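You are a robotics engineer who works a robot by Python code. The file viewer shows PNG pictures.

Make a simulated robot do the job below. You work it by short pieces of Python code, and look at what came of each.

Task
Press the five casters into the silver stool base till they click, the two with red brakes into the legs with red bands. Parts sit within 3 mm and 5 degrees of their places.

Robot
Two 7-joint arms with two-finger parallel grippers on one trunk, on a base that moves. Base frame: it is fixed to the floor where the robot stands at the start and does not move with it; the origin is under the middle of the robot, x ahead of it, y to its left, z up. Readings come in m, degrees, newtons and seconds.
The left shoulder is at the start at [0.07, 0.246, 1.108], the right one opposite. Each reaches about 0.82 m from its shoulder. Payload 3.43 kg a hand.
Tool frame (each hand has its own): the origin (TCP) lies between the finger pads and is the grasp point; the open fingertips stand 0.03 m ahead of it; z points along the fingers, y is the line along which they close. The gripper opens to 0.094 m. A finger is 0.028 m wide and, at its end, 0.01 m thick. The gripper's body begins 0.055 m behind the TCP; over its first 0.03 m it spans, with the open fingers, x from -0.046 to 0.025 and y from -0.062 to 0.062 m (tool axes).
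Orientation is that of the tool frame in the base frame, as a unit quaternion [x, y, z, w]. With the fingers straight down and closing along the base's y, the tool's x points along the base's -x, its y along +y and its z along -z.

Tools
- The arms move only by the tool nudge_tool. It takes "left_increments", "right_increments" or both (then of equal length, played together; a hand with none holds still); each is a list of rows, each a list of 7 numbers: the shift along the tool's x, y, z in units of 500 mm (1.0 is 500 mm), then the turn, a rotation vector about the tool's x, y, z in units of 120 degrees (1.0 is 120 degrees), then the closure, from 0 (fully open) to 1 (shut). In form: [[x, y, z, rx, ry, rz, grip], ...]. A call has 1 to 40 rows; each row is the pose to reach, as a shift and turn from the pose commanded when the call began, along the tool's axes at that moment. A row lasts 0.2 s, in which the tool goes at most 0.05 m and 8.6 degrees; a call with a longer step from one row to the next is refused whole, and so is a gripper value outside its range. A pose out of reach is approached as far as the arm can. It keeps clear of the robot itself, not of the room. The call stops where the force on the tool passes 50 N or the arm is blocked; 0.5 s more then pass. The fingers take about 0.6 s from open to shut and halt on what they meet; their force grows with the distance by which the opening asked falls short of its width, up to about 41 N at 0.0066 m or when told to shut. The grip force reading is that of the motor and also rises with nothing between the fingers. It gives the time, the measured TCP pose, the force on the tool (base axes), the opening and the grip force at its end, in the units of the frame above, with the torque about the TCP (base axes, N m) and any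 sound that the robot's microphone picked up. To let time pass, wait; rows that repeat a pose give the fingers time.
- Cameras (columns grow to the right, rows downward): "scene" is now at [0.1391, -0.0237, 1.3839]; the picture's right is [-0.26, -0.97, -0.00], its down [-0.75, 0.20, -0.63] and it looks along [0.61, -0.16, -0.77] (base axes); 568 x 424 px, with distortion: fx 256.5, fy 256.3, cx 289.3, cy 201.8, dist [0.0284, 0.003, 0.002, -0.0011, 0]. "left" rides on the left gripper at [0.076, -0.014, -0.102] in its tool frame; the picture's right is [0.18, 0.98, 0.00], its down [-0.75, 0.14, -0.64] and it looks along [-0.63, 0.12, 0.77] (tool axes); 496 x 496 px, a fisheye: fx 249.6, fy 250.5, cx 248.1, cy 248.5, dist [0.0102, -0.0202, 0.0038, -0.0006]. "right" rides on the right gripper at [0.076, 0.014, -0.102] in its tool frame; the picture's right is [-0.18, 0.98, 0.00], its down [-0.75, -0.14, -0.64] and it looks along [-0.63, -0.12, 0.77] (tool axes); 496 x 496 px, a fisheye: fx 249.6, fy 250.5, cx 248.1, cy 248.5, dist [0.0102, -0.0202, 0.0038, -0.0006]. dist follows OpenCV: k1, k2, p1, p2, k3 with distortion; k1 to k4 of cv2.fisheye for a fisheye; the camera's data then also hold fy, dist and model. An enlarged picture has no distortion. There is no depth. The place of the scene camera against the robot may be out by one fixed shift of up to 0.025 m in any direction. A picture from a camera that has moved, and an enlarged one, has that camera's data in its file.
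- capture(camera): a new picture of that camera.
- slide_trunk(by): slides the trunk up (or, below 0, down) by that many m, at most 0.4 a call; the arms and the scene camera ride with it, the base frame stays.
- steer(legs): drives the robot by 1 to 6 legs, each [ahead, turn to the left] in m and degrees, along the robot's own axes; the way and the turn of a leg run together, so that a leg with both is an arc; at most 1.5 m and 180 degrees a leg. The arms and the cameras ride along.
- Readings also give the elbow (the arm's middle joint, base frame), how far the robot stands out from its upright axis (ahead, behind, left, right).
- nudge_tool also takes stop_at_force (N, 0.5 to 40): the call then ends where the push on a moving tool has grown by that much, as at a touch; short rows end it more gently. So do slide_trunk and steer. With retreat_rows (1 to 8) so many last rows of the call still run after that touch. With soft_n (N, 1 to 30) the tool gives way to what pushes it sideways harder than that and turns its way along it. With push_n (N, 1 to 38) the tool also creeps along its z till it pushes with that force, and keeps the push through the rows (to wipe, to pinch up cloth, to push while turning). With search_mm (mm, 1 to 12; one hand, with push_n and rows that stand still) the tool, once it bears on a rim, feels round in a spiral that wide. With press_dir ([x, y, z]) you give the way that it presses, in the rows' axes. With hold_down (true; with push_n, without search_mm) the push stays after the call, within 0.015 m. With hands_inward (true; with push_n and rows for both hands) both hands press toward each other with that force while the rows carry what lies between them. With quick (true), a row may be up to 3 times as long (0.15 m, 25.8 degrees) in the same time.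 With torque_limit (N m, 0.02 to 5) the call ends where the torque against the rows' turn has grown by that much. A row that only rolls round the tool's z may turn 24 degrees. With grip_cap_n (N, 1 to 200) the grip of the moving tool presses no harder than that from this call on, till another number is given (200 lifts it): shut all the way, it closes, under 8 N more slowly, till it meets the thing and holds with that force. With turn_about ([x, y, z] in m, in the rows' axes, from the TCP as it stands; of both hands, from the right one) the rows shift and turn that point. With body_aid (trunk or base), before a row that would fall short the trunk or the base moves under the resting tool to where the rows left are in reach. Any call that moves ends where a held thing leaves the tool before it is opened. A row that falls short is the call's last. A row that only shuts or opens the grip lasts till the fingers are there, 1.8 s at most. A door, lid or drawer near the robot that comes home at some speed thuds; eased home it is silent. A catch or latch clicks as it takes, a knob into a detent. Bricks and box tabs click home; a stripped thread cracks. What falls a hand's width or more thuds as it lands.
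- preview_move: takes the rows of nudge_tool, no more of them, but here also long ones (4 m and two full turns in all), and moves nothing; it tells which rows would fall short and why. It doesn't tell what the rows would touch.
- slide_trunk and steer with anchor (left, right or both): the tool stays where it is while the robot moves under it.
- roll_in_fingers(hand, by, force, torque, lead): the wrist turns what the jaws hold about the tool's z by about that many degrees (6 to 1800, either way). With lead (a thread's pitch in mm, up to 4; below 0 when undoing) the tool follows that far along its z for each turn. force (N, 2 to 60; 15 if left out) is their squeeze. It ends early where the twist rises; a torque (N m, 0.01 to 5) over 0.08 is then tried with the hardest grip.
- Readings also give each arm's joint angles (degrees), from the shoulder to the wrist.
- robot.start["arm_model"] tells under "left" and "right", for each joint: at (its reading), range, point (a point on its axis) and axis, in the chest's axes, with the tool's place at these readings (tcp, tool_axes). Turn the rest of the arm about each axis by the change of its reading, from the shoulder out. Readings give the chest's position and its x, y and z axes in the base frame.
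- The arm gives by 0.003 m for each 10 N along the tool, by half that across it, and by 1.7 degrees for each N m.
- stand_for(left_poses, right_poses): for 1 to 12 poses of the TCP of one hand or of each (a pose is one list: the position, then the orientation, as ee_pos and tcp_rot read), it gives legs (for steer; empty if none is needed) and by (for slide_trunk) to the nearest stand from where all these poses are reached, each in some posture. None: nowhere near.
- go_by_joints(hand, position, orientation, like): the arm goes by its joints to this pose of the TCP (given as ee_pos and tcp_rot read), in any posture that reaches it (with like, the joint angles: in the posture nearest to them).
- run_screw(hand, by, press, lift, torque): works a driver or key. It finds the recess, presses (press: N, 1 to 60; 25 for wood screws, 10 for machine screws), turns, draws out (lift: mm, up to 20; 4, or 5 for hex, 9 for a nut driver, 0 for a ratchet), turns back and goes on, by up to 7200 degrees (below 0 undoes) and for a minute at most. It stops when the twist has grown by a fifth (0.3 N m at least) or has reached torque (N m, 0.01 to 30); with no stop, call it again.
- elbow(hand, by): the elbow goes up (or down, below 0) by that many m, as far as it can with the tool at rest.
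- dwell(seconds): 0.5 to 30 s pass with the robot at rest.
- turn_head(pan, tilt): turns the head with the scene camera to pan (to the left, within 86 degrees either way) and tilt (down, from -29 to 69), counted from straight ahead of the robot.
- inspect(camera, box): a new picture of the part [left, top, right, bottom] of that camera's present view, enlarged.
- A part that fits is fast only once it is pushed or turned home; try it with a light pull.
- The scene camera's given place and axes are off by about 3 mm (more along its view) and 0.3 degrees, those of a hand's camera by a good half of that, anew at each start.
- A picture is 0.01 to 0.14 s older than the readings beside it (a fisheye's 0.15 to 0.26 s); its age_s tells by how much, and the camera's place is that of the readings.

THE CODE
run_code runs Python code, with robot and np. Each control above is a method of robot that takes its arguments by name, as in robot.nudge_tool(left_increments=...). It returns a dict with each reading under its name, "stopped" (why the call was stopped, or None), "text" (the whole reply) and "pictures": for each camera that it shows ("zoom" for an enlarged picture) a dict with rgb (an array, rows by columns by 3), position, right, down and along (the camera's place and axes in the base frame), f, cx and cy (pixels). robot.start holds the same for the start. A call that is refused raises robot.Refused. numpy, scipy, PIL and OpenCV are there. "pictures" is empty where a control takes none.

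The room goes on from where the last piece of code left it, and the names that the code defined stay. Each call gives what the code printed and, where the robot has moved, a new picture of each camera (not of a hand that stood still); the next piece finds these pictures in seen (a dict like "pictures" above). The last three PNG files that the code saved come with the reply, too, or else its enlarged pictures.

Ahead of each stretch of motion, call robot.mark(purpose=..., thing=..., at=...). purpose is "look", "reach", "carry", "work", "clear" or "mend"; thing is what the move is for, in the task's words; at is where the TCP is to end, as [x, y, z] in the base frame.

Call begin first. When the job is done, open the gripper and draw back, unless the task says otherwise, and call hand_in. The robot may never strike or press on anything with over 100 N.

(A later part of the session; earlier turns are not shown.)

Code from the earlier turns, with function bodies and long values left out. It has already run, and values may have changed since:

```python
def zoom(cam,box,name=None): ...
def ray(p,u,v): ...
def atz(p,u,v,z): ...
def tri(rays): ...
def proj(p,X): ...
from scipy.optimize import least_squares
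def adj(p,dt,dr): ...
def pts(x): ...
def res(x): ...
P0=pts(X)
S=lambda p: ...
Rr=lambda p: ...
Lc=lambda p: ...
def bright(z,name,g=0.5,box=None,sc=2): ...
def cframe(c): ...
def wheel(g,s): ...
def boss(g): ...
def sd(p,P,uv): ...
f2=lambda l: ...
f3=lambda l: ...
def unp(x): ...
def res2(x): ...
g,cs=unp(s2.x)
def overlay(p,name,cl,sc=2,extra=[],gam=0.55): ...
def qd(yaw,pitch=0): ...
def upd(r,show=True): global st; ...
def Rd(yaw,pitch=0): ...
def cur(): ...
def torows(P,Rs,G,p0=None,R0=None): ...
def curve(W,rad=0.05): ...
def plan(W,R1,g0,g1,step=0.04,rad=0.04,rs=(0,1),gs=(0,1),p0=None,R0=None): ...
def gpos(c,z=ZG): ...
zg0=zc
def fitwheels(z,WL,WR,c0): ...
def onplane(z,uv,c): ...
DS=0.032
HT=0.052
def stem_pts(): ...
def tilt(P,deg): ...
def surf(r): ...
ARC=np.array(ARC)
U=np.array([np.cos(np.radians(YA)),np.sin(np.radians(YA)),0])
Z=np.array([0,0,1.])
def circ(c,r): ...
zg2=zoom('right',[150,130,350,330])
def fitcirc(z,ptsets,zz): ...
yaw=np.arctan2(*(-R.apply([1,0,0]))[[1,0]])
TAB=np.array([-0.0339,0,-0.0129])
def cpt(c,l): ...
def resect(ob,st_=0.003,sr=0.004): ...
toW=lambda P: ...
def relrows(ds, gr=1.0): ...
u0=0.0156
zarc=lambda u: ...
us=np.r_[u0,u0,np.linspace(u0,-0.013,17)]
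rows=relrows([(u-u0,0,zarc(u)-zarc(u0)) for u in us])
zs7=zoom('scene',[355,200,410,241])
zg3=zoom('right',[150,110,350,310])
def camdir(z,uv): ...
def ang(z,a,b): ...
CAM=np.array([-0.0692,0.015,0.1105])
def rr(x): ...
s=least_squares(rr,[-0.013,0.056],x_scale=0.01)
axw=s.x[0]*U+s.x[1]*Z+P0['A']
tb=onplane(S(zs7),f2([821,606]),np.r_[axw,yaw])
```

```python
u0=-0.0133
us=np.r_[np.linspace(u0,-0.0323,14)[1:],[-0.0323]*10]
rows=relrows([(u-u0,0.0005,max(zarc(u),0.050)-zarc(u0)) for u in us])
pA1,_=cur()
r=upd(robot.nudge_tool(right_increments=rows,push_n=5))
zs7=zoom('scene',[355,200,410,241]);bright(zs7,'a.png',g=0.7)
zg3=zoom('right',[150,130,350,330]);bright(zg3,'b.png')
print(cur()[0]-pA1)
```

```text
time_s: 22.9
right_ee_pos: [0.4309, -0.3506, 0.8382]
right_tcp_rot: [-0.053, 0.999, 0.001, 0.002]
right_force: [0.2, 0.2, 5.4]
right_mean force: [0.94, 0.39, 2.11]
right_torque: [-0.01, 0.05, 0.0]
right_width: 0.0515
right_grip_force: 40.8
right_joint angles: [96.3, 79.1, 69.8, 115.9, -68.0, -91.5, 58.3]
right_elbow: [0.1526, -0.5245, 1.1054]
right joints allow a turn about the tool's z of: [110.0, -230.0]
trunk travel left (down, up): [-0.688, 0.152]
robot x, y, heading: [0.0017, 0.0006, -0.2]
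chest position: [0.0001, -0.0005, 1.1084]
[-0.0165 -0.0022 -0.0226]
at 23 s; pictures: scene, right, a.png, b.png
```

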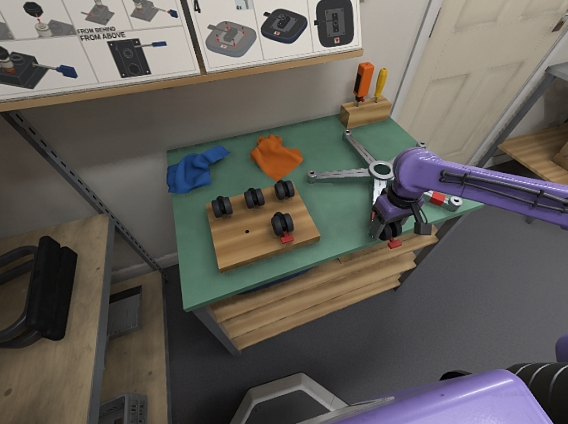

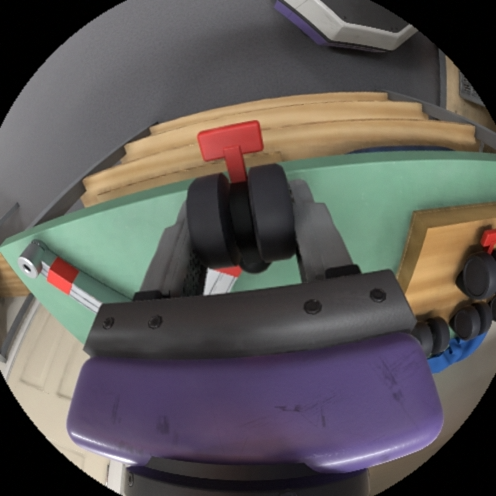

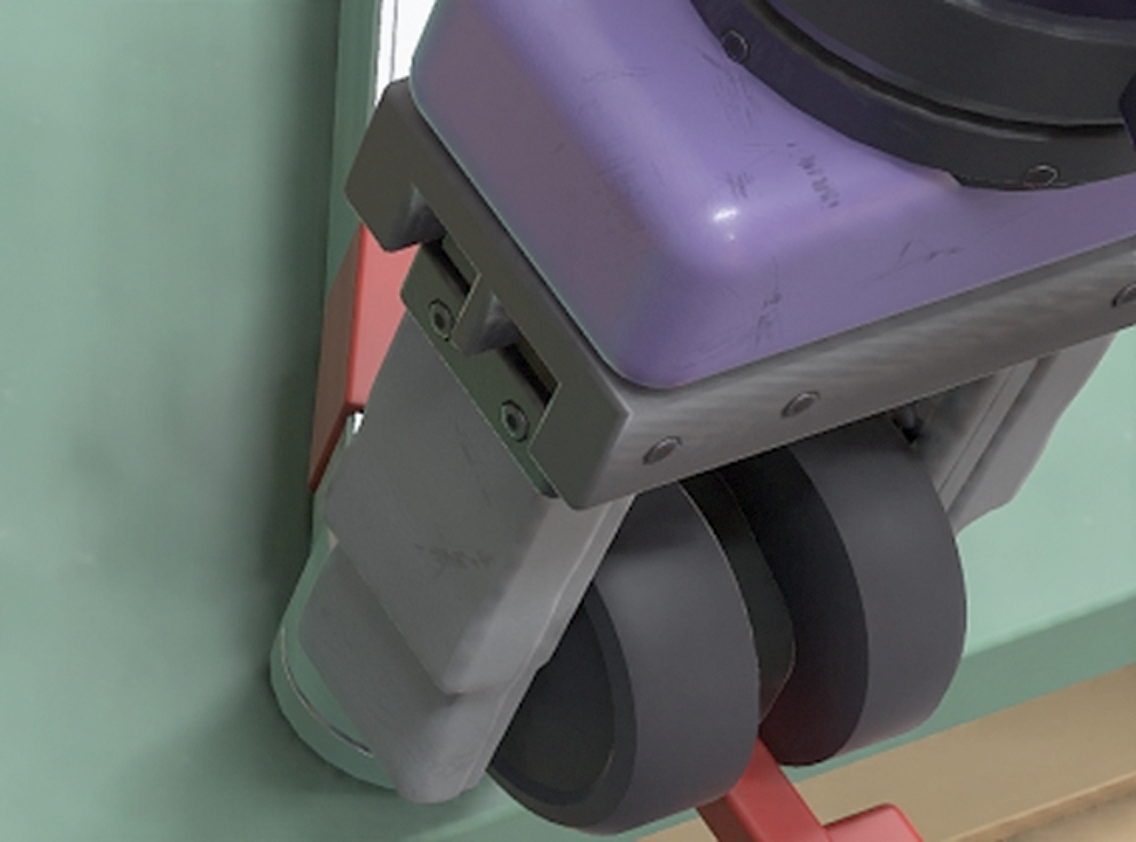

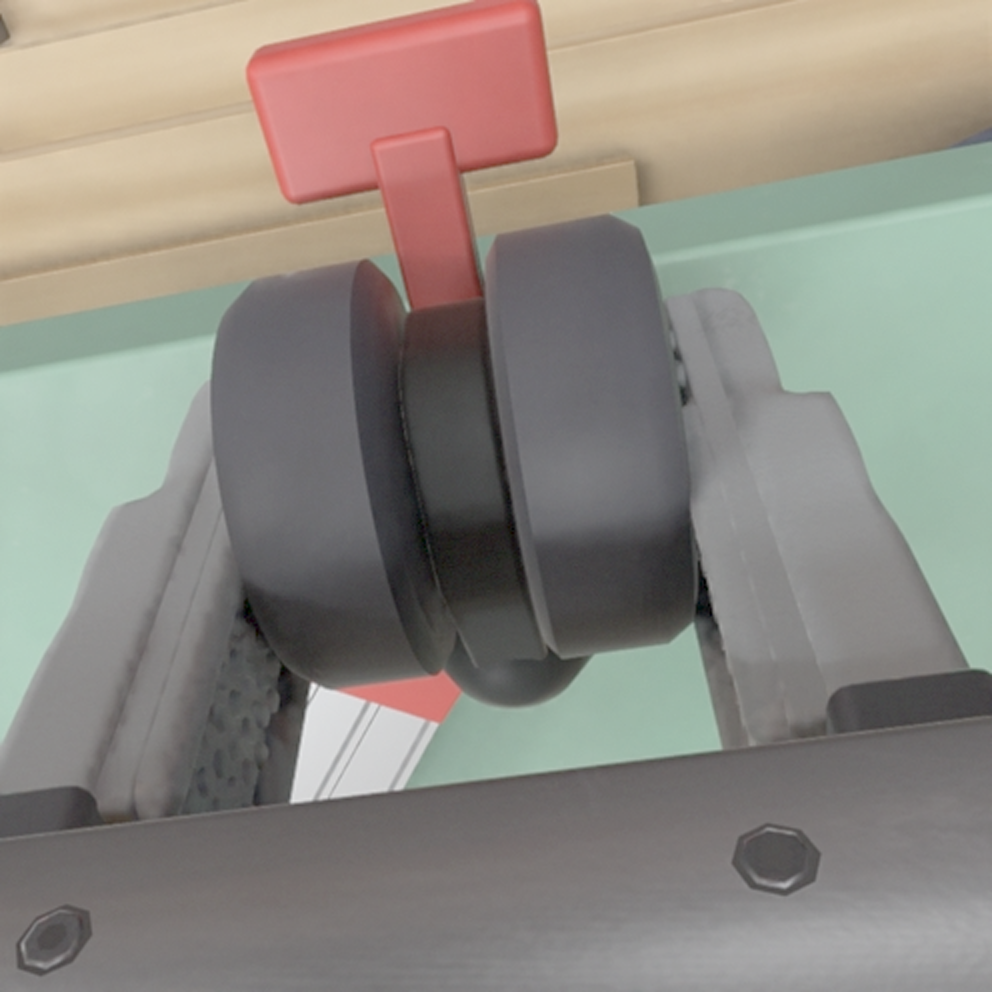

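```python
pA2,_=cur()
r=upd(robot.nudge_tool(right_increments=relrows([(0,0,0)]*8),push_n=30))
print(cur()[0]-pA2)
zs8=zoom('scene',[355,200,410,241]);bright(zs8,'a.png',g=0.7)
```

```text
time_s: 24.6
right_ee_pos: [0.4297, -0.3515, 0.8374]
right_tcp_rot: [-0.053, 0.999, 0.0, 0.004]
right_force: [-1.1, -2.6, 29.3]
right_mean force: [-0.7, -2.02, 22.88]
right_torque: [0.05, 0.23, 0.0]
right_width: 0.0515
right_grip_force: 40.6
right_joint angles: [96.2, 79.0, 69.5, 115.5, -68.4, -90.7, 57.8]
right_elbow: [0.1526, -0.5245, 1.1054]
right joints allow a turn about the tool's z of: [110.0, -230.0]
trunk travel left (down, up): [-0.688, 0.152]
robot x, y, heading: [0.0017, 0.0006, -0.2]
chest position: [-0.0029, 0.0012, 1.108]
heard: snap
[-0.0012 -0.0009 -0.0008]
at 25 s; pictures: scene, a.png
```

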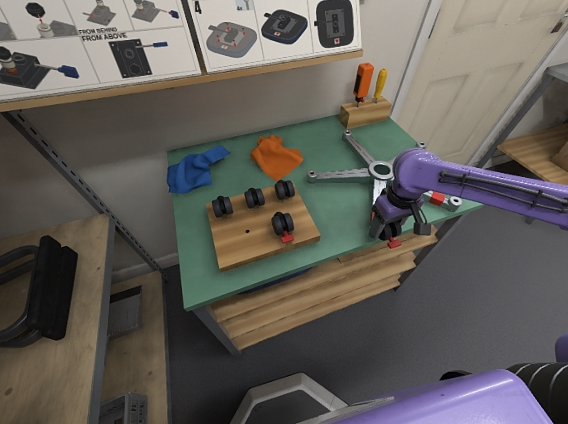

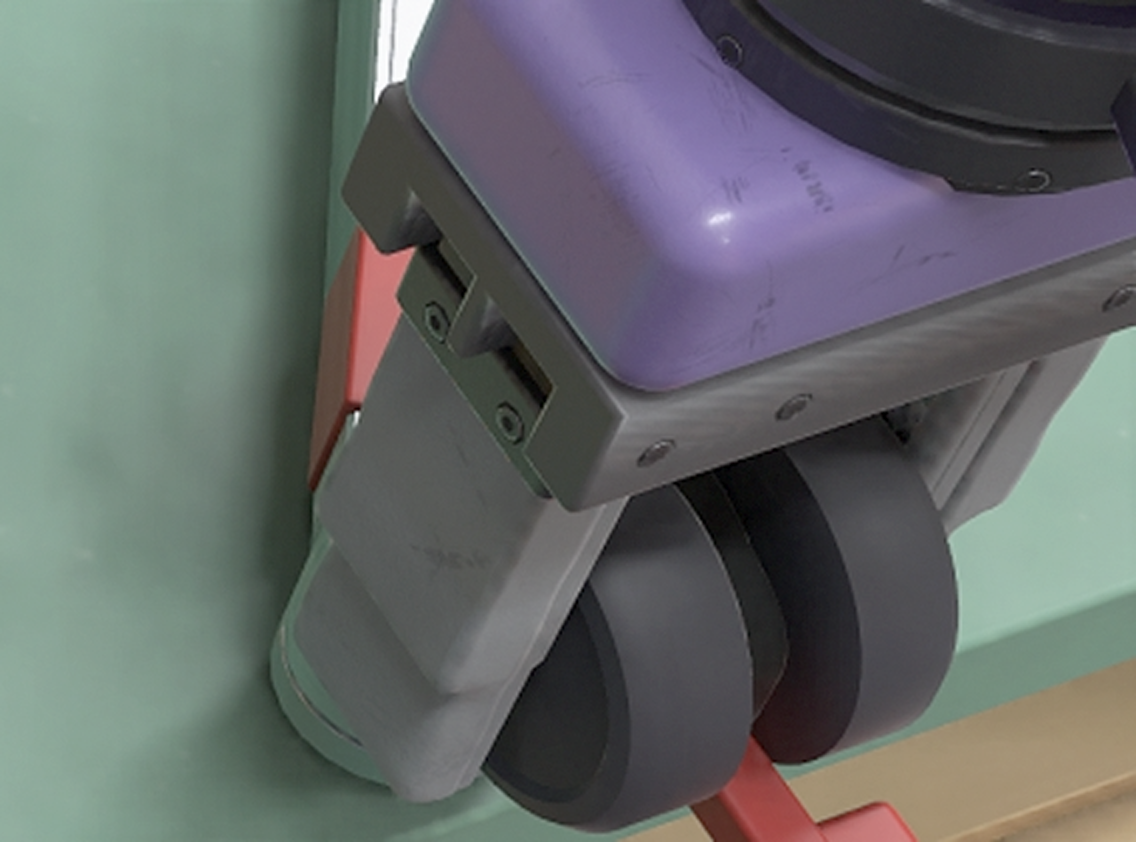

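```python
pA3,_=cur()
r=upd(robot.nudge_tool(right_increments=relrows([(0,0,0.001),(0,0,0.002),(0,0,0.003)]),stop_at_force=5))
print(cur()[0]-pA3)
zs8=zoom('scene',[355,200,410,241]);bright(zs8,'a.png',g=0.7)
```

```text
time_s: 25.6
right_ee_pos: [0.4297, -0.3515, 0.8374]
right_tcp_rot: [-0.053, 0.999, 0.0, 0.003]
right_force: [-1.2, -1.8, 20.6]
right_torque: [0.04, 0.14, -0.03]
right_width: 0.0515
right_grip_force: 40.9
right_joint angles: [96.3, 78.9, 69.4, 115.5, -68.2, -90.9, 57.9]
right_elbow: [0.1526, -0.5245, 1.1054]
right joints allow a turn about the tool's z of: [110.0, -230.0]
trunk travel left (down, up): [-0.688, 0.152]
robot x, y, heading: [0.0017, 0.0006, -0.2]
chest position: [-0.0024, 0.0009, 1.1078]
[0. 0. 0.]
at 26 s; pictures: scene, a.png
```

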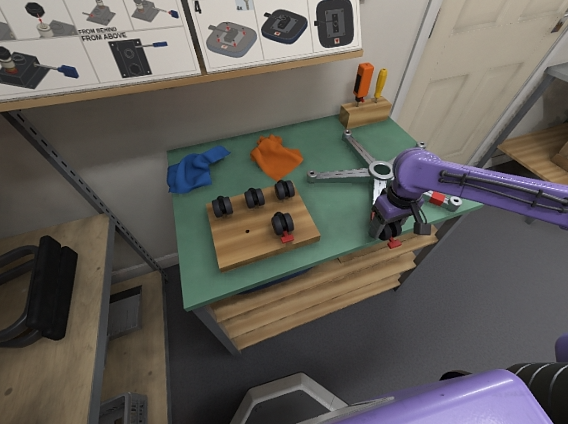

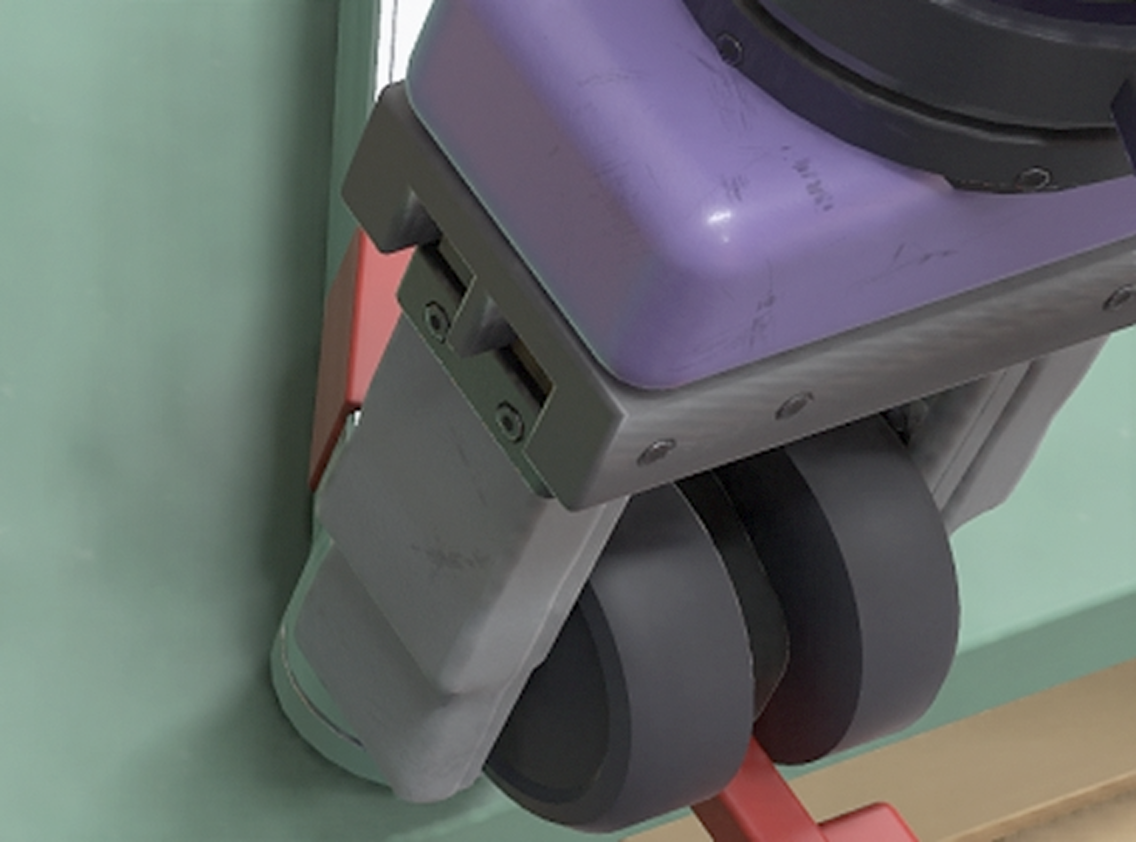

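```python
r=upd(robot.nudge_tool(right_increments=relrows([(0,0,0.004),(0,0,0.007),(0,0,0.009)])))
print(cur()[0]-pA3)
zs8=zoom('scene',[355,200,410,241]);bright(zs8,'a.png',g=0.7)
```

```text
time_s: 26.4
right_ee_pos: [0.4297, -0.3515, 0.8374]
right_tcp_rot: [-0.052, 0.999, 0.001, 0.002]
right_force: [2.8, 2.1, 0.4]
right_torque: [0.01, -0.01, 0.01]
right_width: 0.0515
right_grip_force: 41.2
right_joint angles: [96.7, 79.3, 69.3, 116.1, -68.1, -91.3, 58.3]
right_elbow: [0.1496, -0.5259, 1.1055]
right joints allow a turn about the tool's z of: [110.0, -230.0]
trunk travel left (down, up): [-0.688, 0.152]
robot x, y, heading: [0.0018, 0.0006, -0.2]
chest position: [0.0012, 0.0002, 1.1084]
[0. 0. 0.]
at 26 s; pictures: scene, a.png
```

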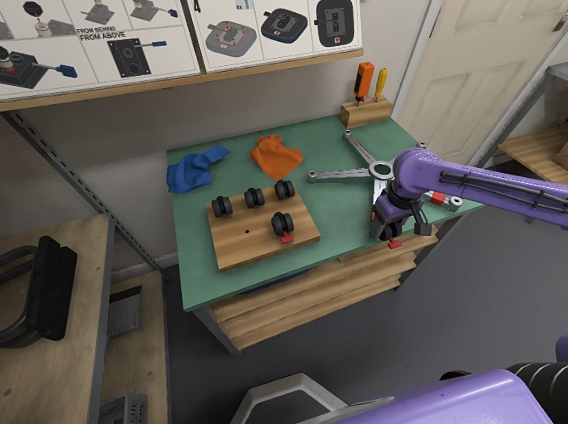

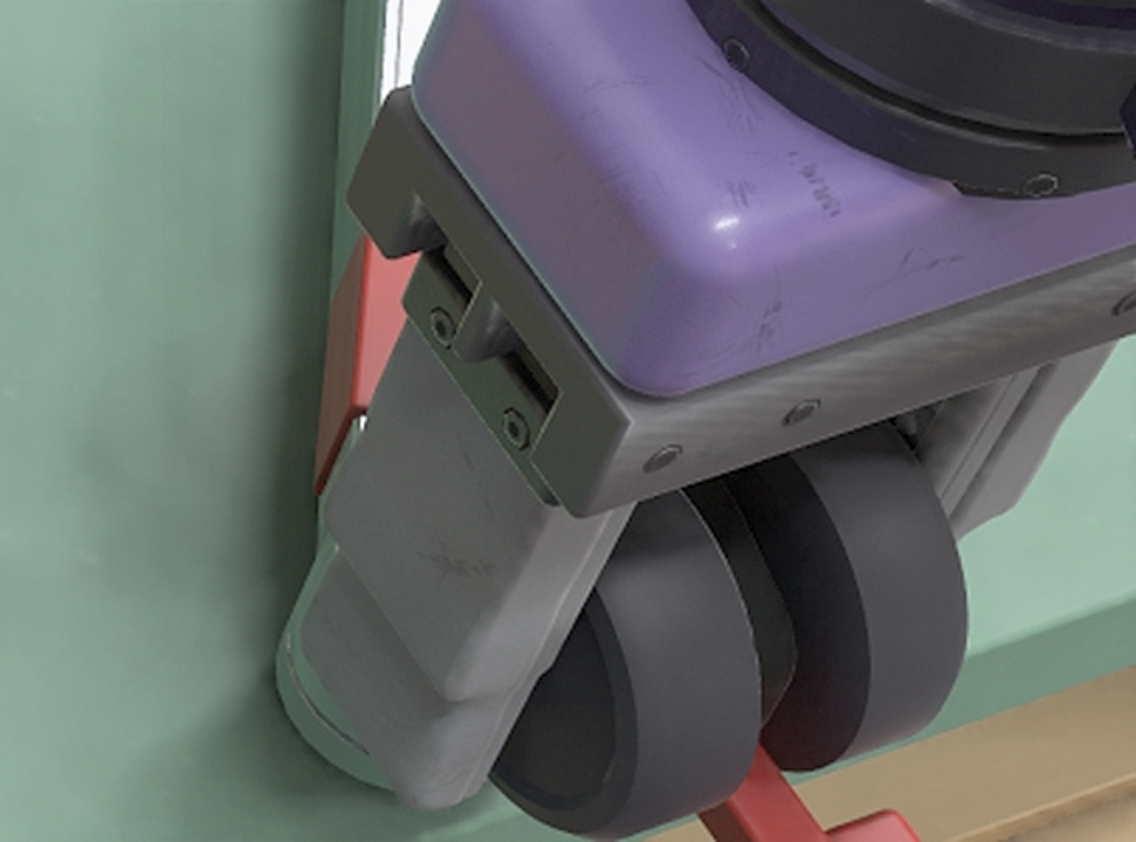

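```python
r=upd(robot.nudge_tool(right_increments=relrows([(0,0,0.0015),(0,0,0.0025)])))
print(cur()[0]-pA3)
zs8=zoom('scene',[355,200,410,241]);bright(zs8,'a.png',g=0.7)
```

```text
time_s: 27.1
right_ee_pos: [0.4297, -0.3516, 0.8374]
right_tcp_rot: [-0.052, 0.999, 0.001, 0.002]
right_force: [3.1, 1.4, -4.2]
right_torque: [0.01, -0.06, 0.05]
right_width: 0.0515
right_grip_force: 41.0
right_joint angles: [96.8, 79.2, 69.2, 116.2, -68.1, -91.4, 58.5]
right_elbow: [0.1496, -0.5259, 1.1055]
right joints allow a turn about the tool's z of: [110.0, -230.0]
trunk travel left (down, up): [-0.688, 0.152]
robot x, y, heading: [0.0017, 0.0006, -0.2]
chest position: [0.0008, -0.0002, 1.1085]
[ 0.     -0.0001  0.    ]
at 27 s; pictures: scene, a.png
```

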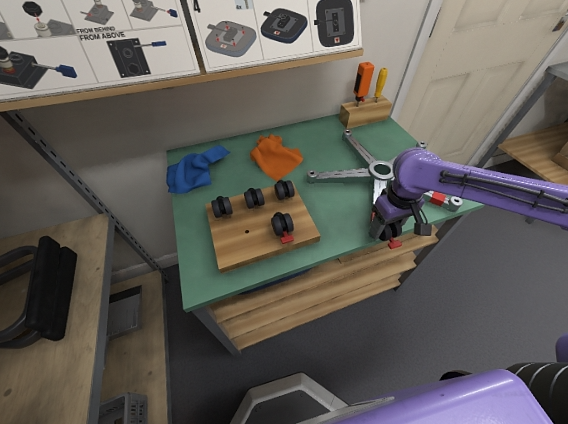

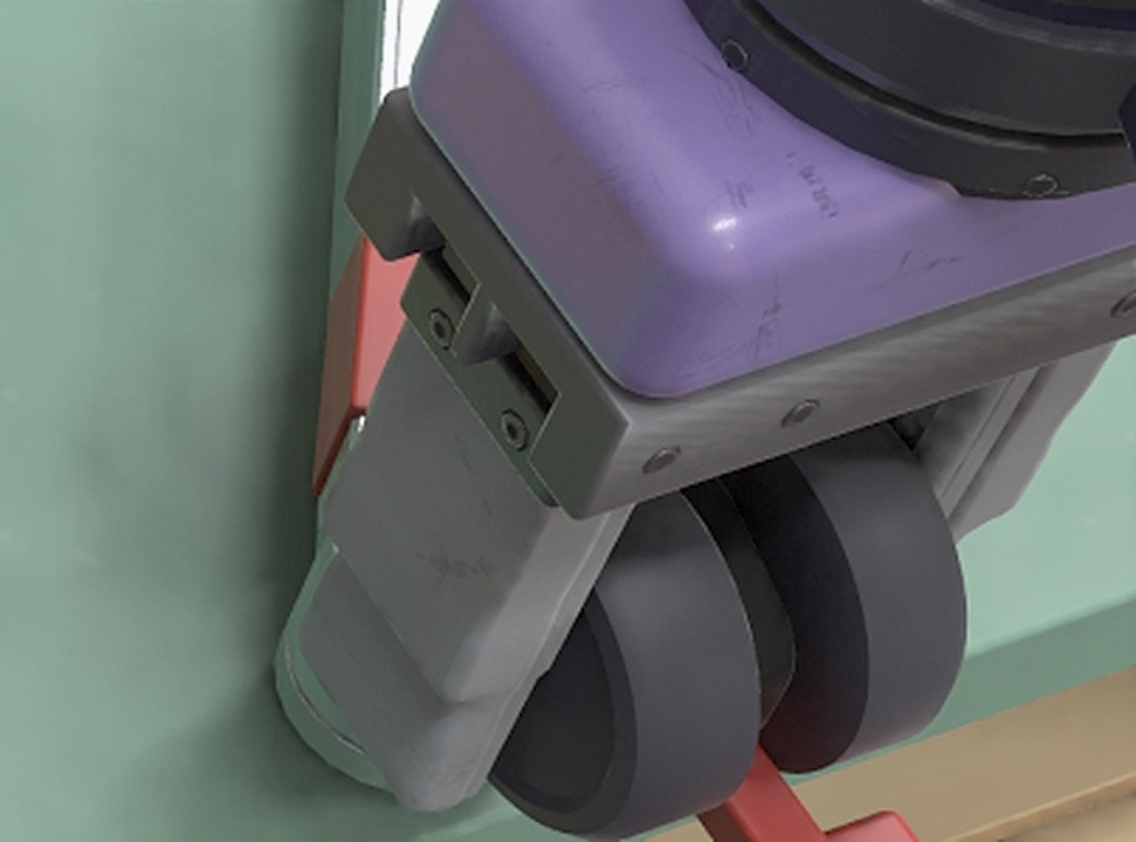

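```python
p,R=cur();OFF=0.007;ZG=0.8315
robot.mark(purpose='clear',thing='caster with red brake',at=[float(p[0]),float(p[1]),0.92])
r=upd(robot.nudge_tool(right_increments=relrows([(0.0005,0,-0.0015)],0.25)),False)
p,R=cur()
robot.mark(purpose='reach',thing='second caster with red brake',at=[float(v) for v in gpos(cs[1],ZG)])
rows=plan([np.r_[p[:2],0.93],gpos(cs[1],0.93),gpos(cs[1],0.892)],Rd(5.7),0.25,0.25,rad=0.035)
print(len(rows),robot.preview_move(right_increments=rows)['text'])
r=upd(robot.nudge_tool(right_increments=rows))
def look(cam,Pw,h,aspect=1.0):
    pc=robot.capture(camera=cam)['pictures'][cam]
    if cam=='scene':pc=S(pc)
    uv=proj(pc,Pw)[0];H,Wd=pc['rgb'].shape[:2];w=h*Wd/H
    l=np.clip(uv[0]-w,0,Wd-2*w);t=np.clip(uv[1]-h,0,H-2*h)
    z=zoom(cam,[l,t,l+2*w,t+2*h]);return S(z) if cam=='scene' else z
zc=look('right',cs[1][:3],75);overlay(zc,'a.png',cs[1:2])
zsa=look('scene',P0['A']+[-0.02,0,0.02],30);overlay(zsa,'b.png',[np.r_[P0['A']-U*DS+Z*0.033,np.radians(6)]])
```

```text
14 every row is in reach
time_s: 31.5
right_ee_pos: [0.5137, -0.1, 0.8901]
right_tcp_rot: [-0.052, 0.999, -0.001, 0.0]
right_force: [0.5, 0.6, 0.5]
right_torque: [-0.02, 0.0, 0.0]
right_width: 0.0708
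right_grip_force: 0.1
right_joint angles: [99.0, 31.4, 74.7, 94.4, -54.5, -94.8, 83.9]
right_elbow: [0.3279, -0.373, 1.1429]
right joints allow a turn about the tool's z of: [150.0, -290.0]
trunk travel left (down, up): [-0.688, 0.152]
robot x, y, heading: [0.0017, 0.0006, -0.2]
chest position: [-0.001, 0.0003, 1.1082]
at 31 s; pictures: scene, right, a.png, b.png
```

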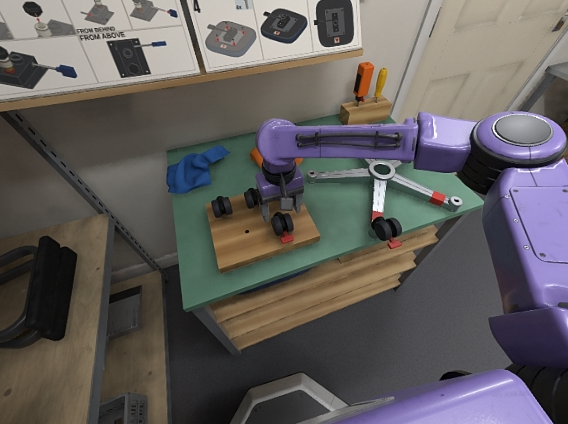

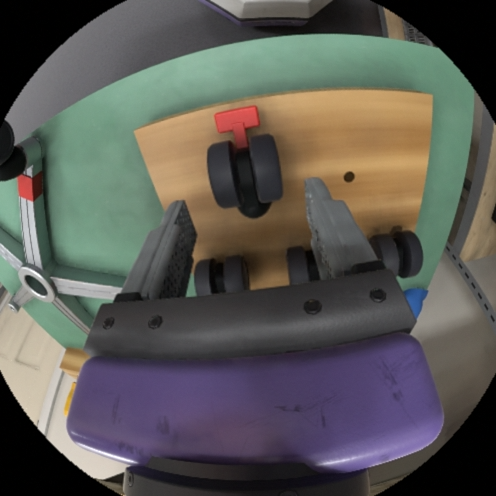

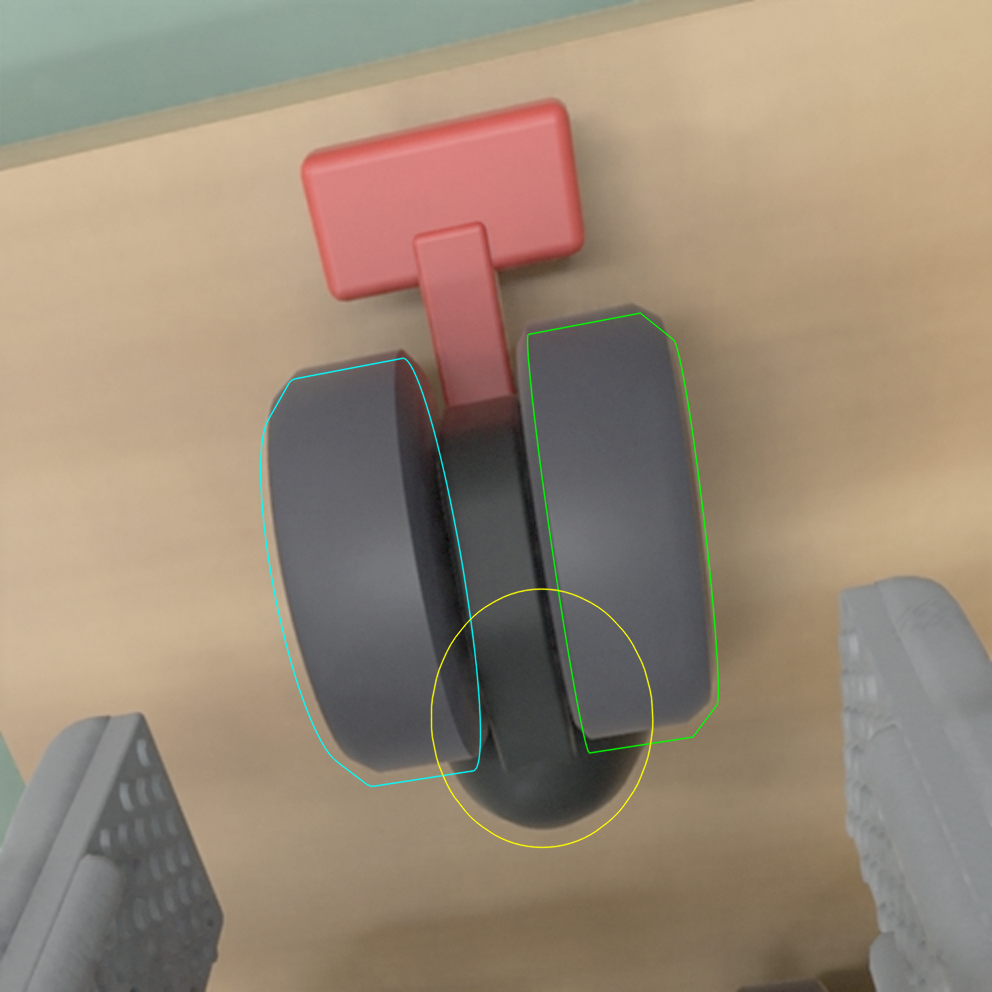

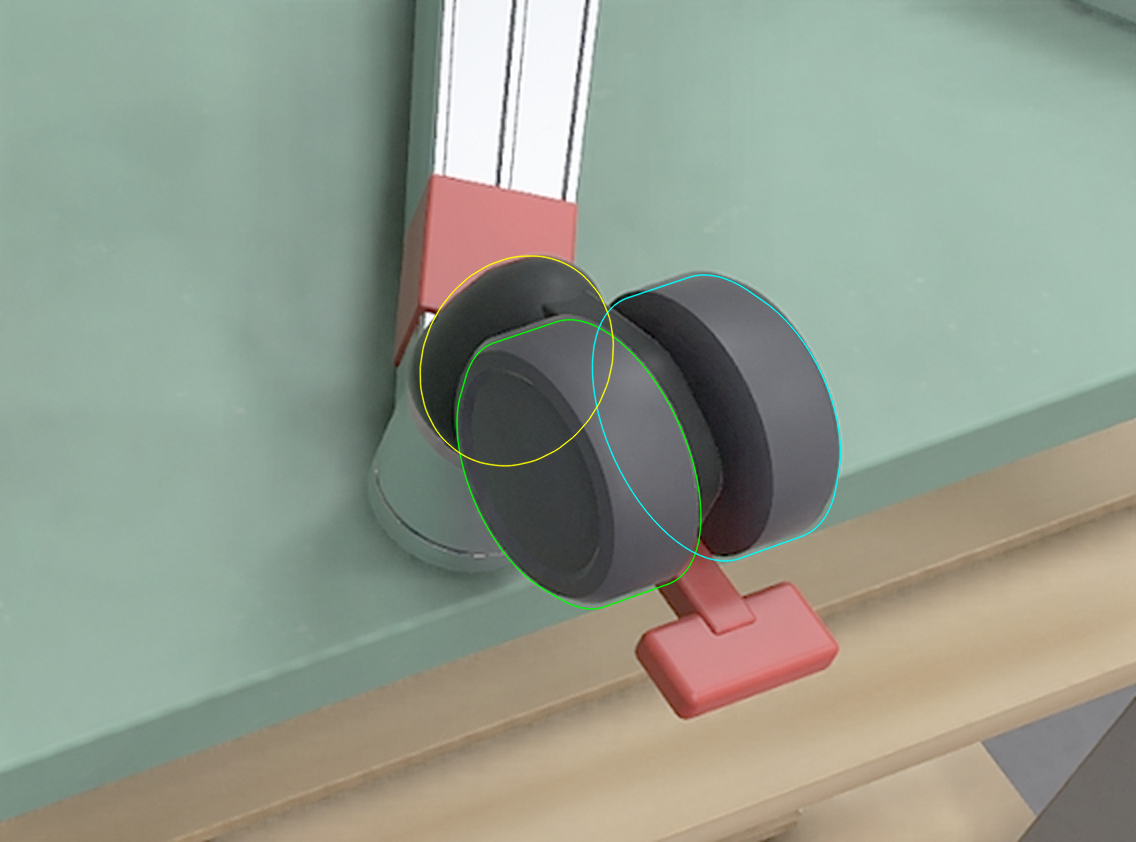

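```python
rows=plan([gpos(cs[1],0.830)-U*0.001],Rd(5.7),0.25,0.25,step=0.02)
rows+= [rows[-1][:6]+[1.0]]
r=upd(robot.nudge_tool(right_increments=rows))
zg=zoom('right',[150,130,350,330]);overlay(zg,'a.png',cs[1:2])
AXT=np.array([0.007,-0.0004,0.008])
def Uy(y): return np.array([np.cos(np.radians(y)),np.sin(np.radians(y)),0])
def tcp_for(k,yw,pt,u,z): return P0[k]+Uy(yw)*u+Z*z-Rd(yw,-pt).apply(AXT)
YW,PT=-25,30
print(Rd(YW,-PT).apply([0,0,1]))
p,R=cur()
hv=tcp_for('B',YW,PT,0.0156,0.077)
rows=plan([np.r_[p[:2],0.95],[0.51,-0.50,0.95],hv],Rd(YW,-PT),1,1,step=0.04,rad=[0.06,0.08],rs=(0.15,0.97))
print(len(rows),robot.preview_move(right_increments=rows+torows([tcp_for('B',YW,PT,0.0156,0.055),tcp_for('B',YW,PT,-0.032,0.05),tcp_for('B',YW,PT,-0.032,0.02)],[Rd(YW,-PT)]*3,[1]*3))['text'])
```

```text
time_s: 33.5
right_ee_pos: [0.513, -0.099, 0.8312]
right_tcp_rot: [-0.048, 0.999, -0.002, -0.002]
right_force: [-0.2, -0.6, 1.0]
right_torque: [0.01, 0.0, -0.01]
right_width: 0.0516
right_grip_force: 40.8
right_joint angles: [92.5, 30.5, 73.2, 92.8, -62.3, -88.9, 82.5]
right_elbow: [0.3324, -0.3684, 1.1095]
right joints allow a turn about the tool's z of: [150.0, -260.0]
trunk travel left (down, up): [-0.688, 0.152]
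robot x, y, heading: [0.0017, 0.0006, -0.2]
chest position: [0.0004, 0.0005, 1.1075]
[ 0.4532 -0.2113 -0.866 ]
23 every row is in reach
at 34 s; pictures: scene, right, a.png
```

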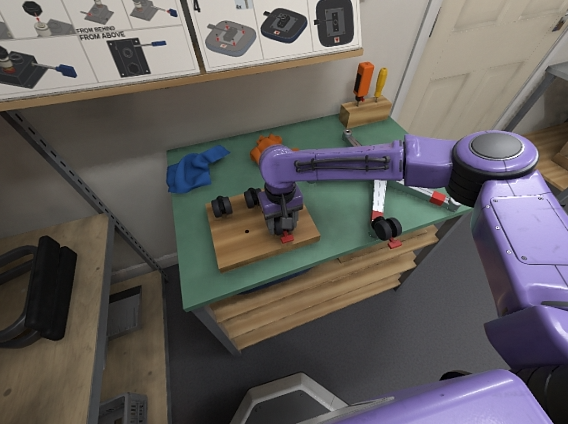

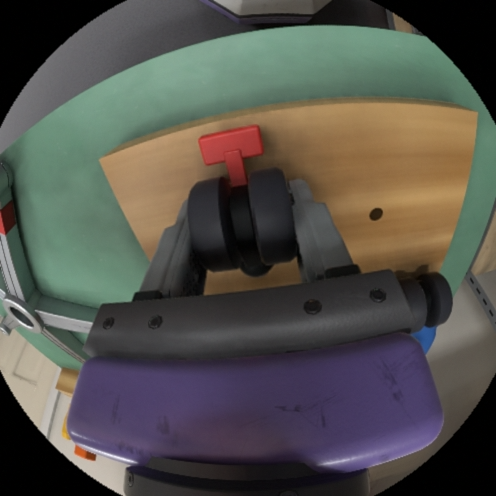

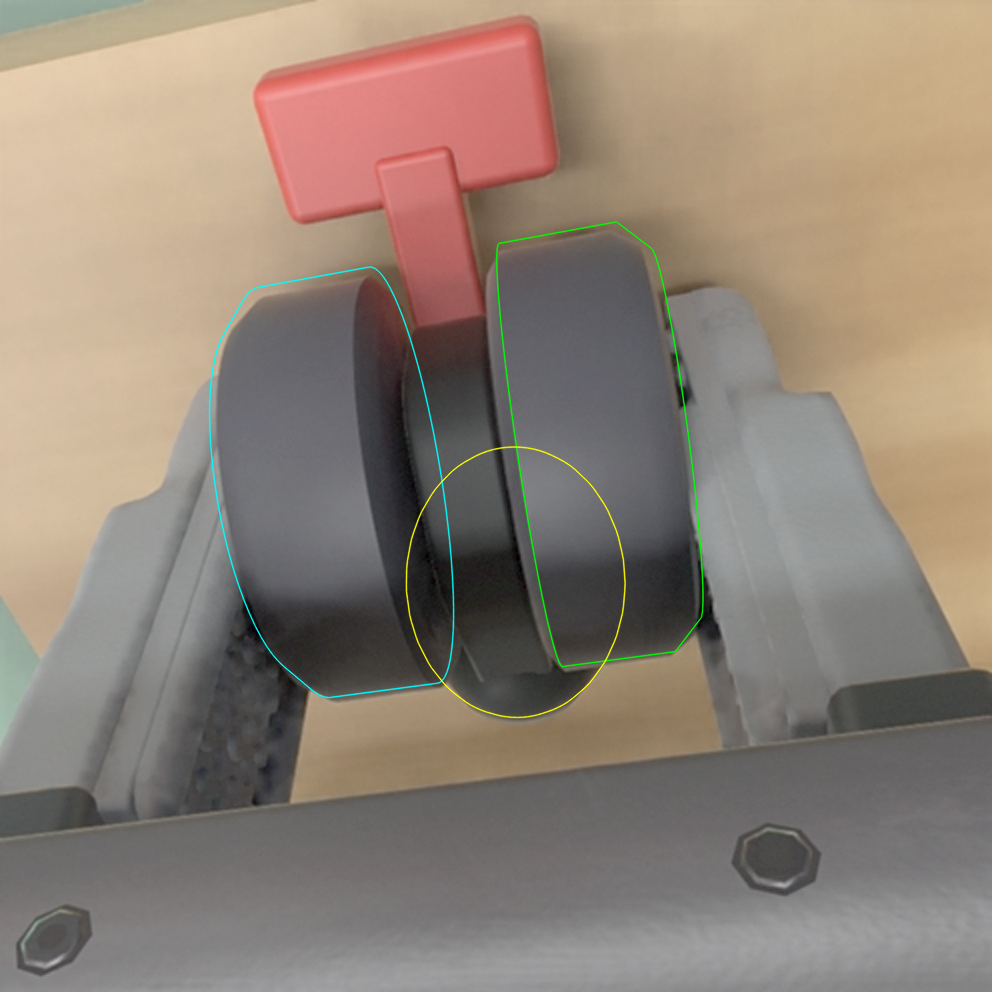

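```python
robot.mark(purpose='carry',thing='second caster with red brake',at=[float(v) for v in tcp_for('B',YW,PT,0.0156,0.057)])
r=upd(robot.nudge_tool(right_increments=rows))
zk=look('right',P0['B']+Z*0.02,55);overlay(zk,'a.png',[],extra=[circ(P0['B'],r_) for r_ in(0.0072,0.0155)],gam=0.8)
zg=zoom('right',[150,130,350,330]);bright(zg,'b.png')
zsk=look('scene',P0['B']+Z*0.03,25);overlay(zsk,'c.png',[],extra=[circ(P0['B'],r_) for r_ in(0.0072,0.0155)],gam=0.8)
```

```text
time_s: 38.6
right_ee_pos: [0.4922, -0.6192, 0.8824]
right_tcp_rot: [0.211, 0.943, -0.056, 0.251]
right_force: [0.5, 0.4, -0.9]
right_torque: [0.02, 0.01, 0.03]
right_width: 0.0516
right_grip_force: 40.8
right_joint angles: [106.8, 94.3, 64.7, 91.9, -88.1, -63.9, 45.8]
right_elbow: [0.0776, -0.5366, 1.0967]
right joints allow a turn about the tool's z of: [120.0, -210.0]
trunk travel left (down, up): [-0.688, 0.152]
robot x, y, heading: [0.0017, 0.0006, -0.2]
chest position: [0.0002, -0.0004, 1.1076]
at 39 s; pictures: scene, right, a.png, b.png, c.png
```

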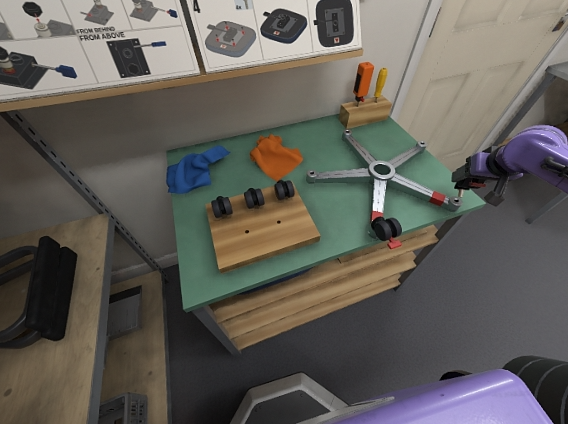

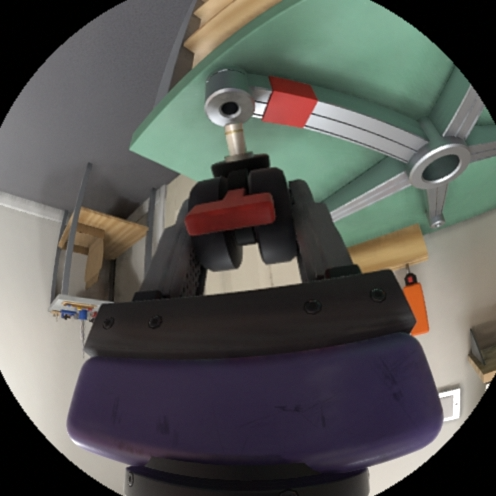

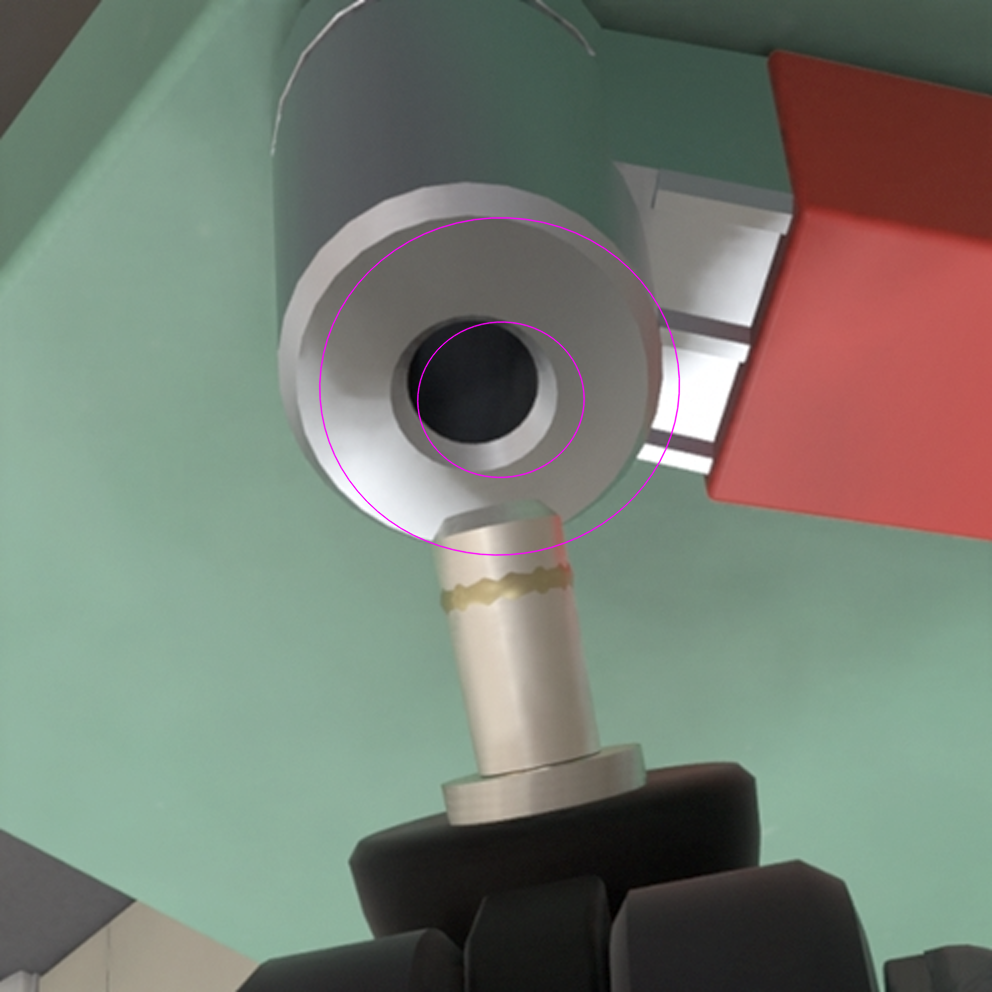

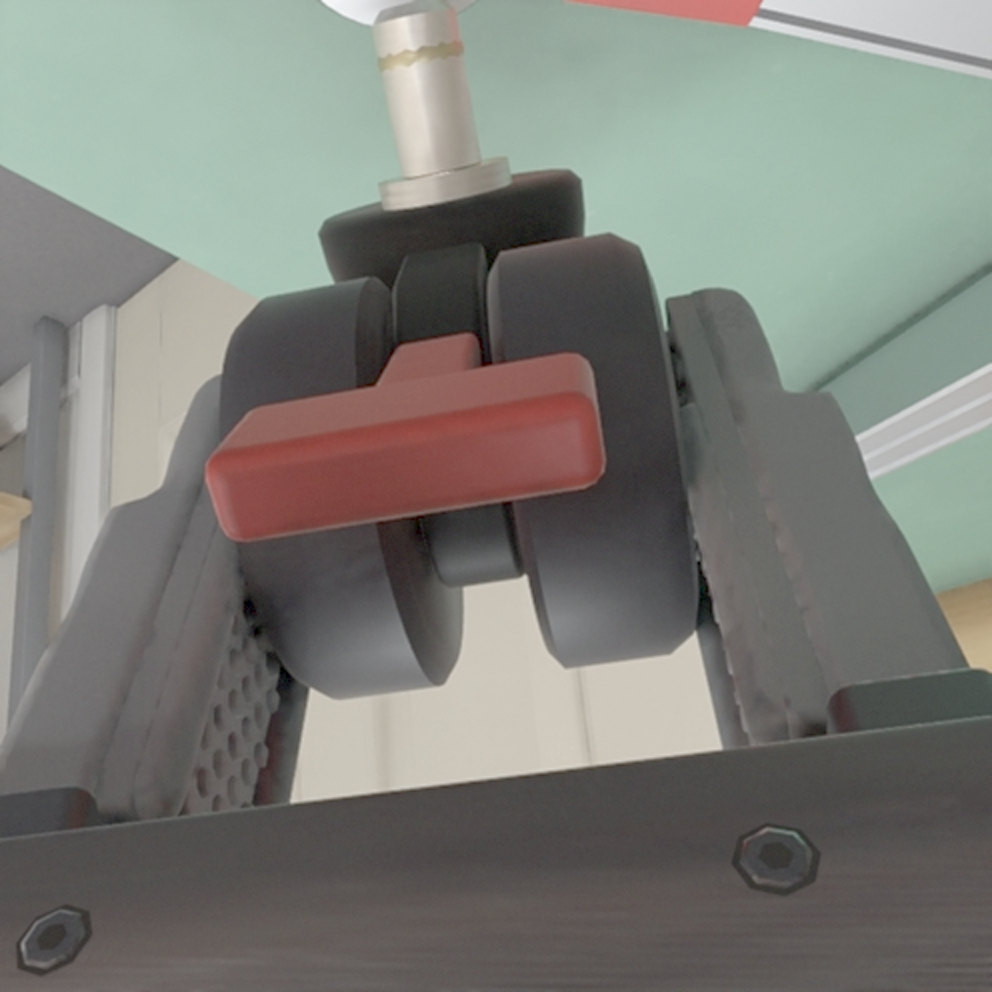

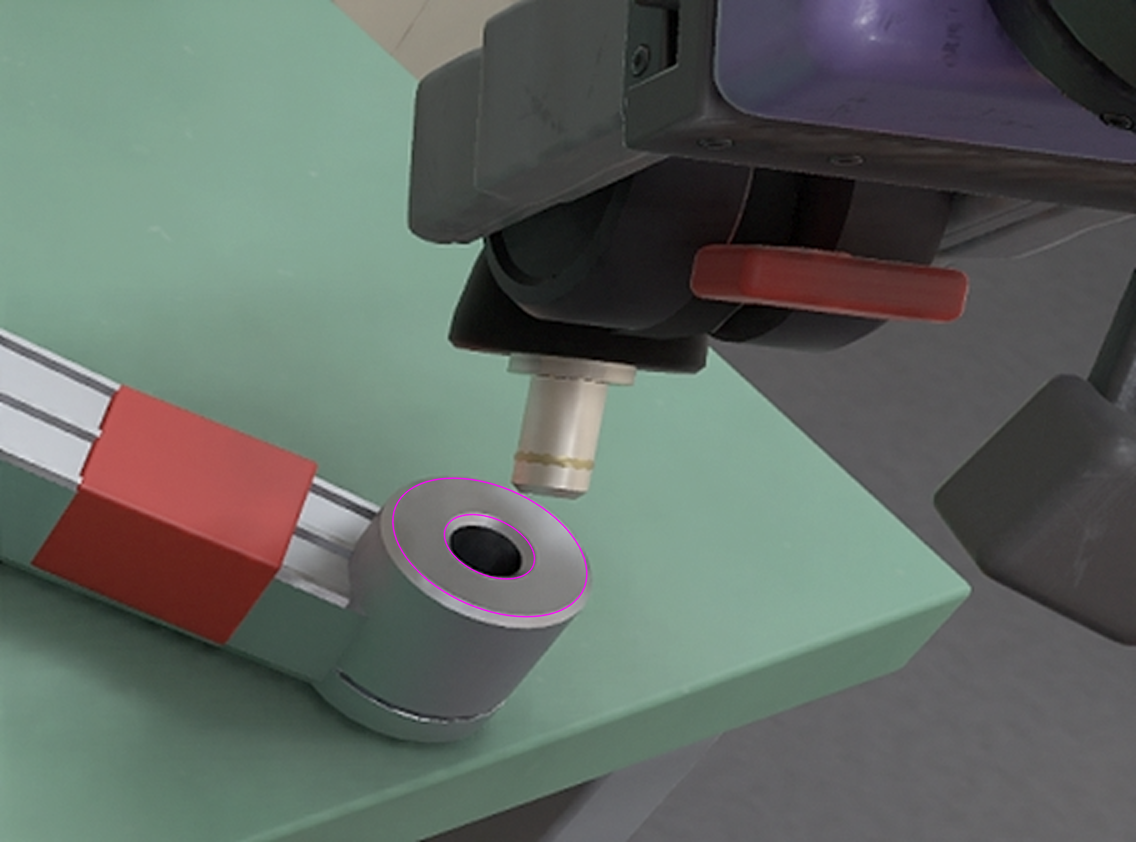

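```python
zH=look('right',P0['H'],45);overlay(zH,'a.png',[],extra=[circ(P0['H'],r_) for r_ in(0.027,0.04)],gam=0.8)
zD=look('right',P0['D'],25);overlay(zD,'b.png',[],extra=[circ(P0['D'],r_) for r_ in(0.0072,0.0155)],gam=0.8)
def curyaw():
    y=cur()[1].apply([0,1,0]);return np.arctan2(-y[0],y[1])
def fitsock(z,sets,P):
    def rr(x): return np.concatenate([sd(z,circ(x,r_),f2(ps)) for r_,ps in sets])
    s=least_squares(rr,P,x_scale=0.001);return s.x,np.sqrt(np.mean(s.fun**2))
RING=np.array([[DS,0,-HT+0.0052]])
def fittilt(z,uv,ax,yaw):
    M=cframe([0,0,0,yaw])[1];o,d=ray(z,*f2(uv));ts=np.arange(-5,80,0.1)
    e=[np.linalg.norm(np.cross((tilt(RING,t)@M+ax)[0]-o,d)) for t in ts];i=int(np.argmin(e));P=(tilt(RING,ts[i])@M+ax)[0]
    return ts[i],(o+d*((P-o)@d)-P)@M.T
p,R=cur();yaw=curyaw();M=cframe([0,0,0,yaw])[1]
ax,e=fitwheels(zg,f2([(505,252),(560,242),(610,233),(640,245),(660,300),(696,560),(695,628),(675,652),(620,661),(566,668),(535,600)]),f2([(372,277),(315,287),(262,298),(237,325),(222,390),(247,600),(285,672),(330,698),(385,692),(437,685),(460,640)]),np.r_[p+R.apply(AXT),yaw]);print(ax,e,R.inv().apply(ax-p),np.degrees(yaw))
sk,e=fitsock(zk,[(0.0072,[(390,390),(415,337),(473,315),(530,336),(557,393),(533,447),(475,470),(415,447)]),(0.0155,[(297,380),(345,265),(470,215),(595,262),(648,380),(610,487),(350,495)])],P0['B']);print(sk,e,sk-P0['B'])
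print('axle rel',(ax-sk)@M.T,fittilt(zk,(507,590),ax,yaw))
```

```text
[ 0.4919 -0.6185  0.8717] 1.505317197915143 [0.0058 0.0005 0.009 ] -25.22016068728132
[ 0.4796 -0.6138  0.795 ] 0.6947833039106731 [ 0.0003 -0.0028 -0.0034]
axle rel [0.0131 0.001  0.0767] (np.float64(45.999999999999815), array([0., 0., 0.]))
at 39 s; pictures: a.png, b.png
```

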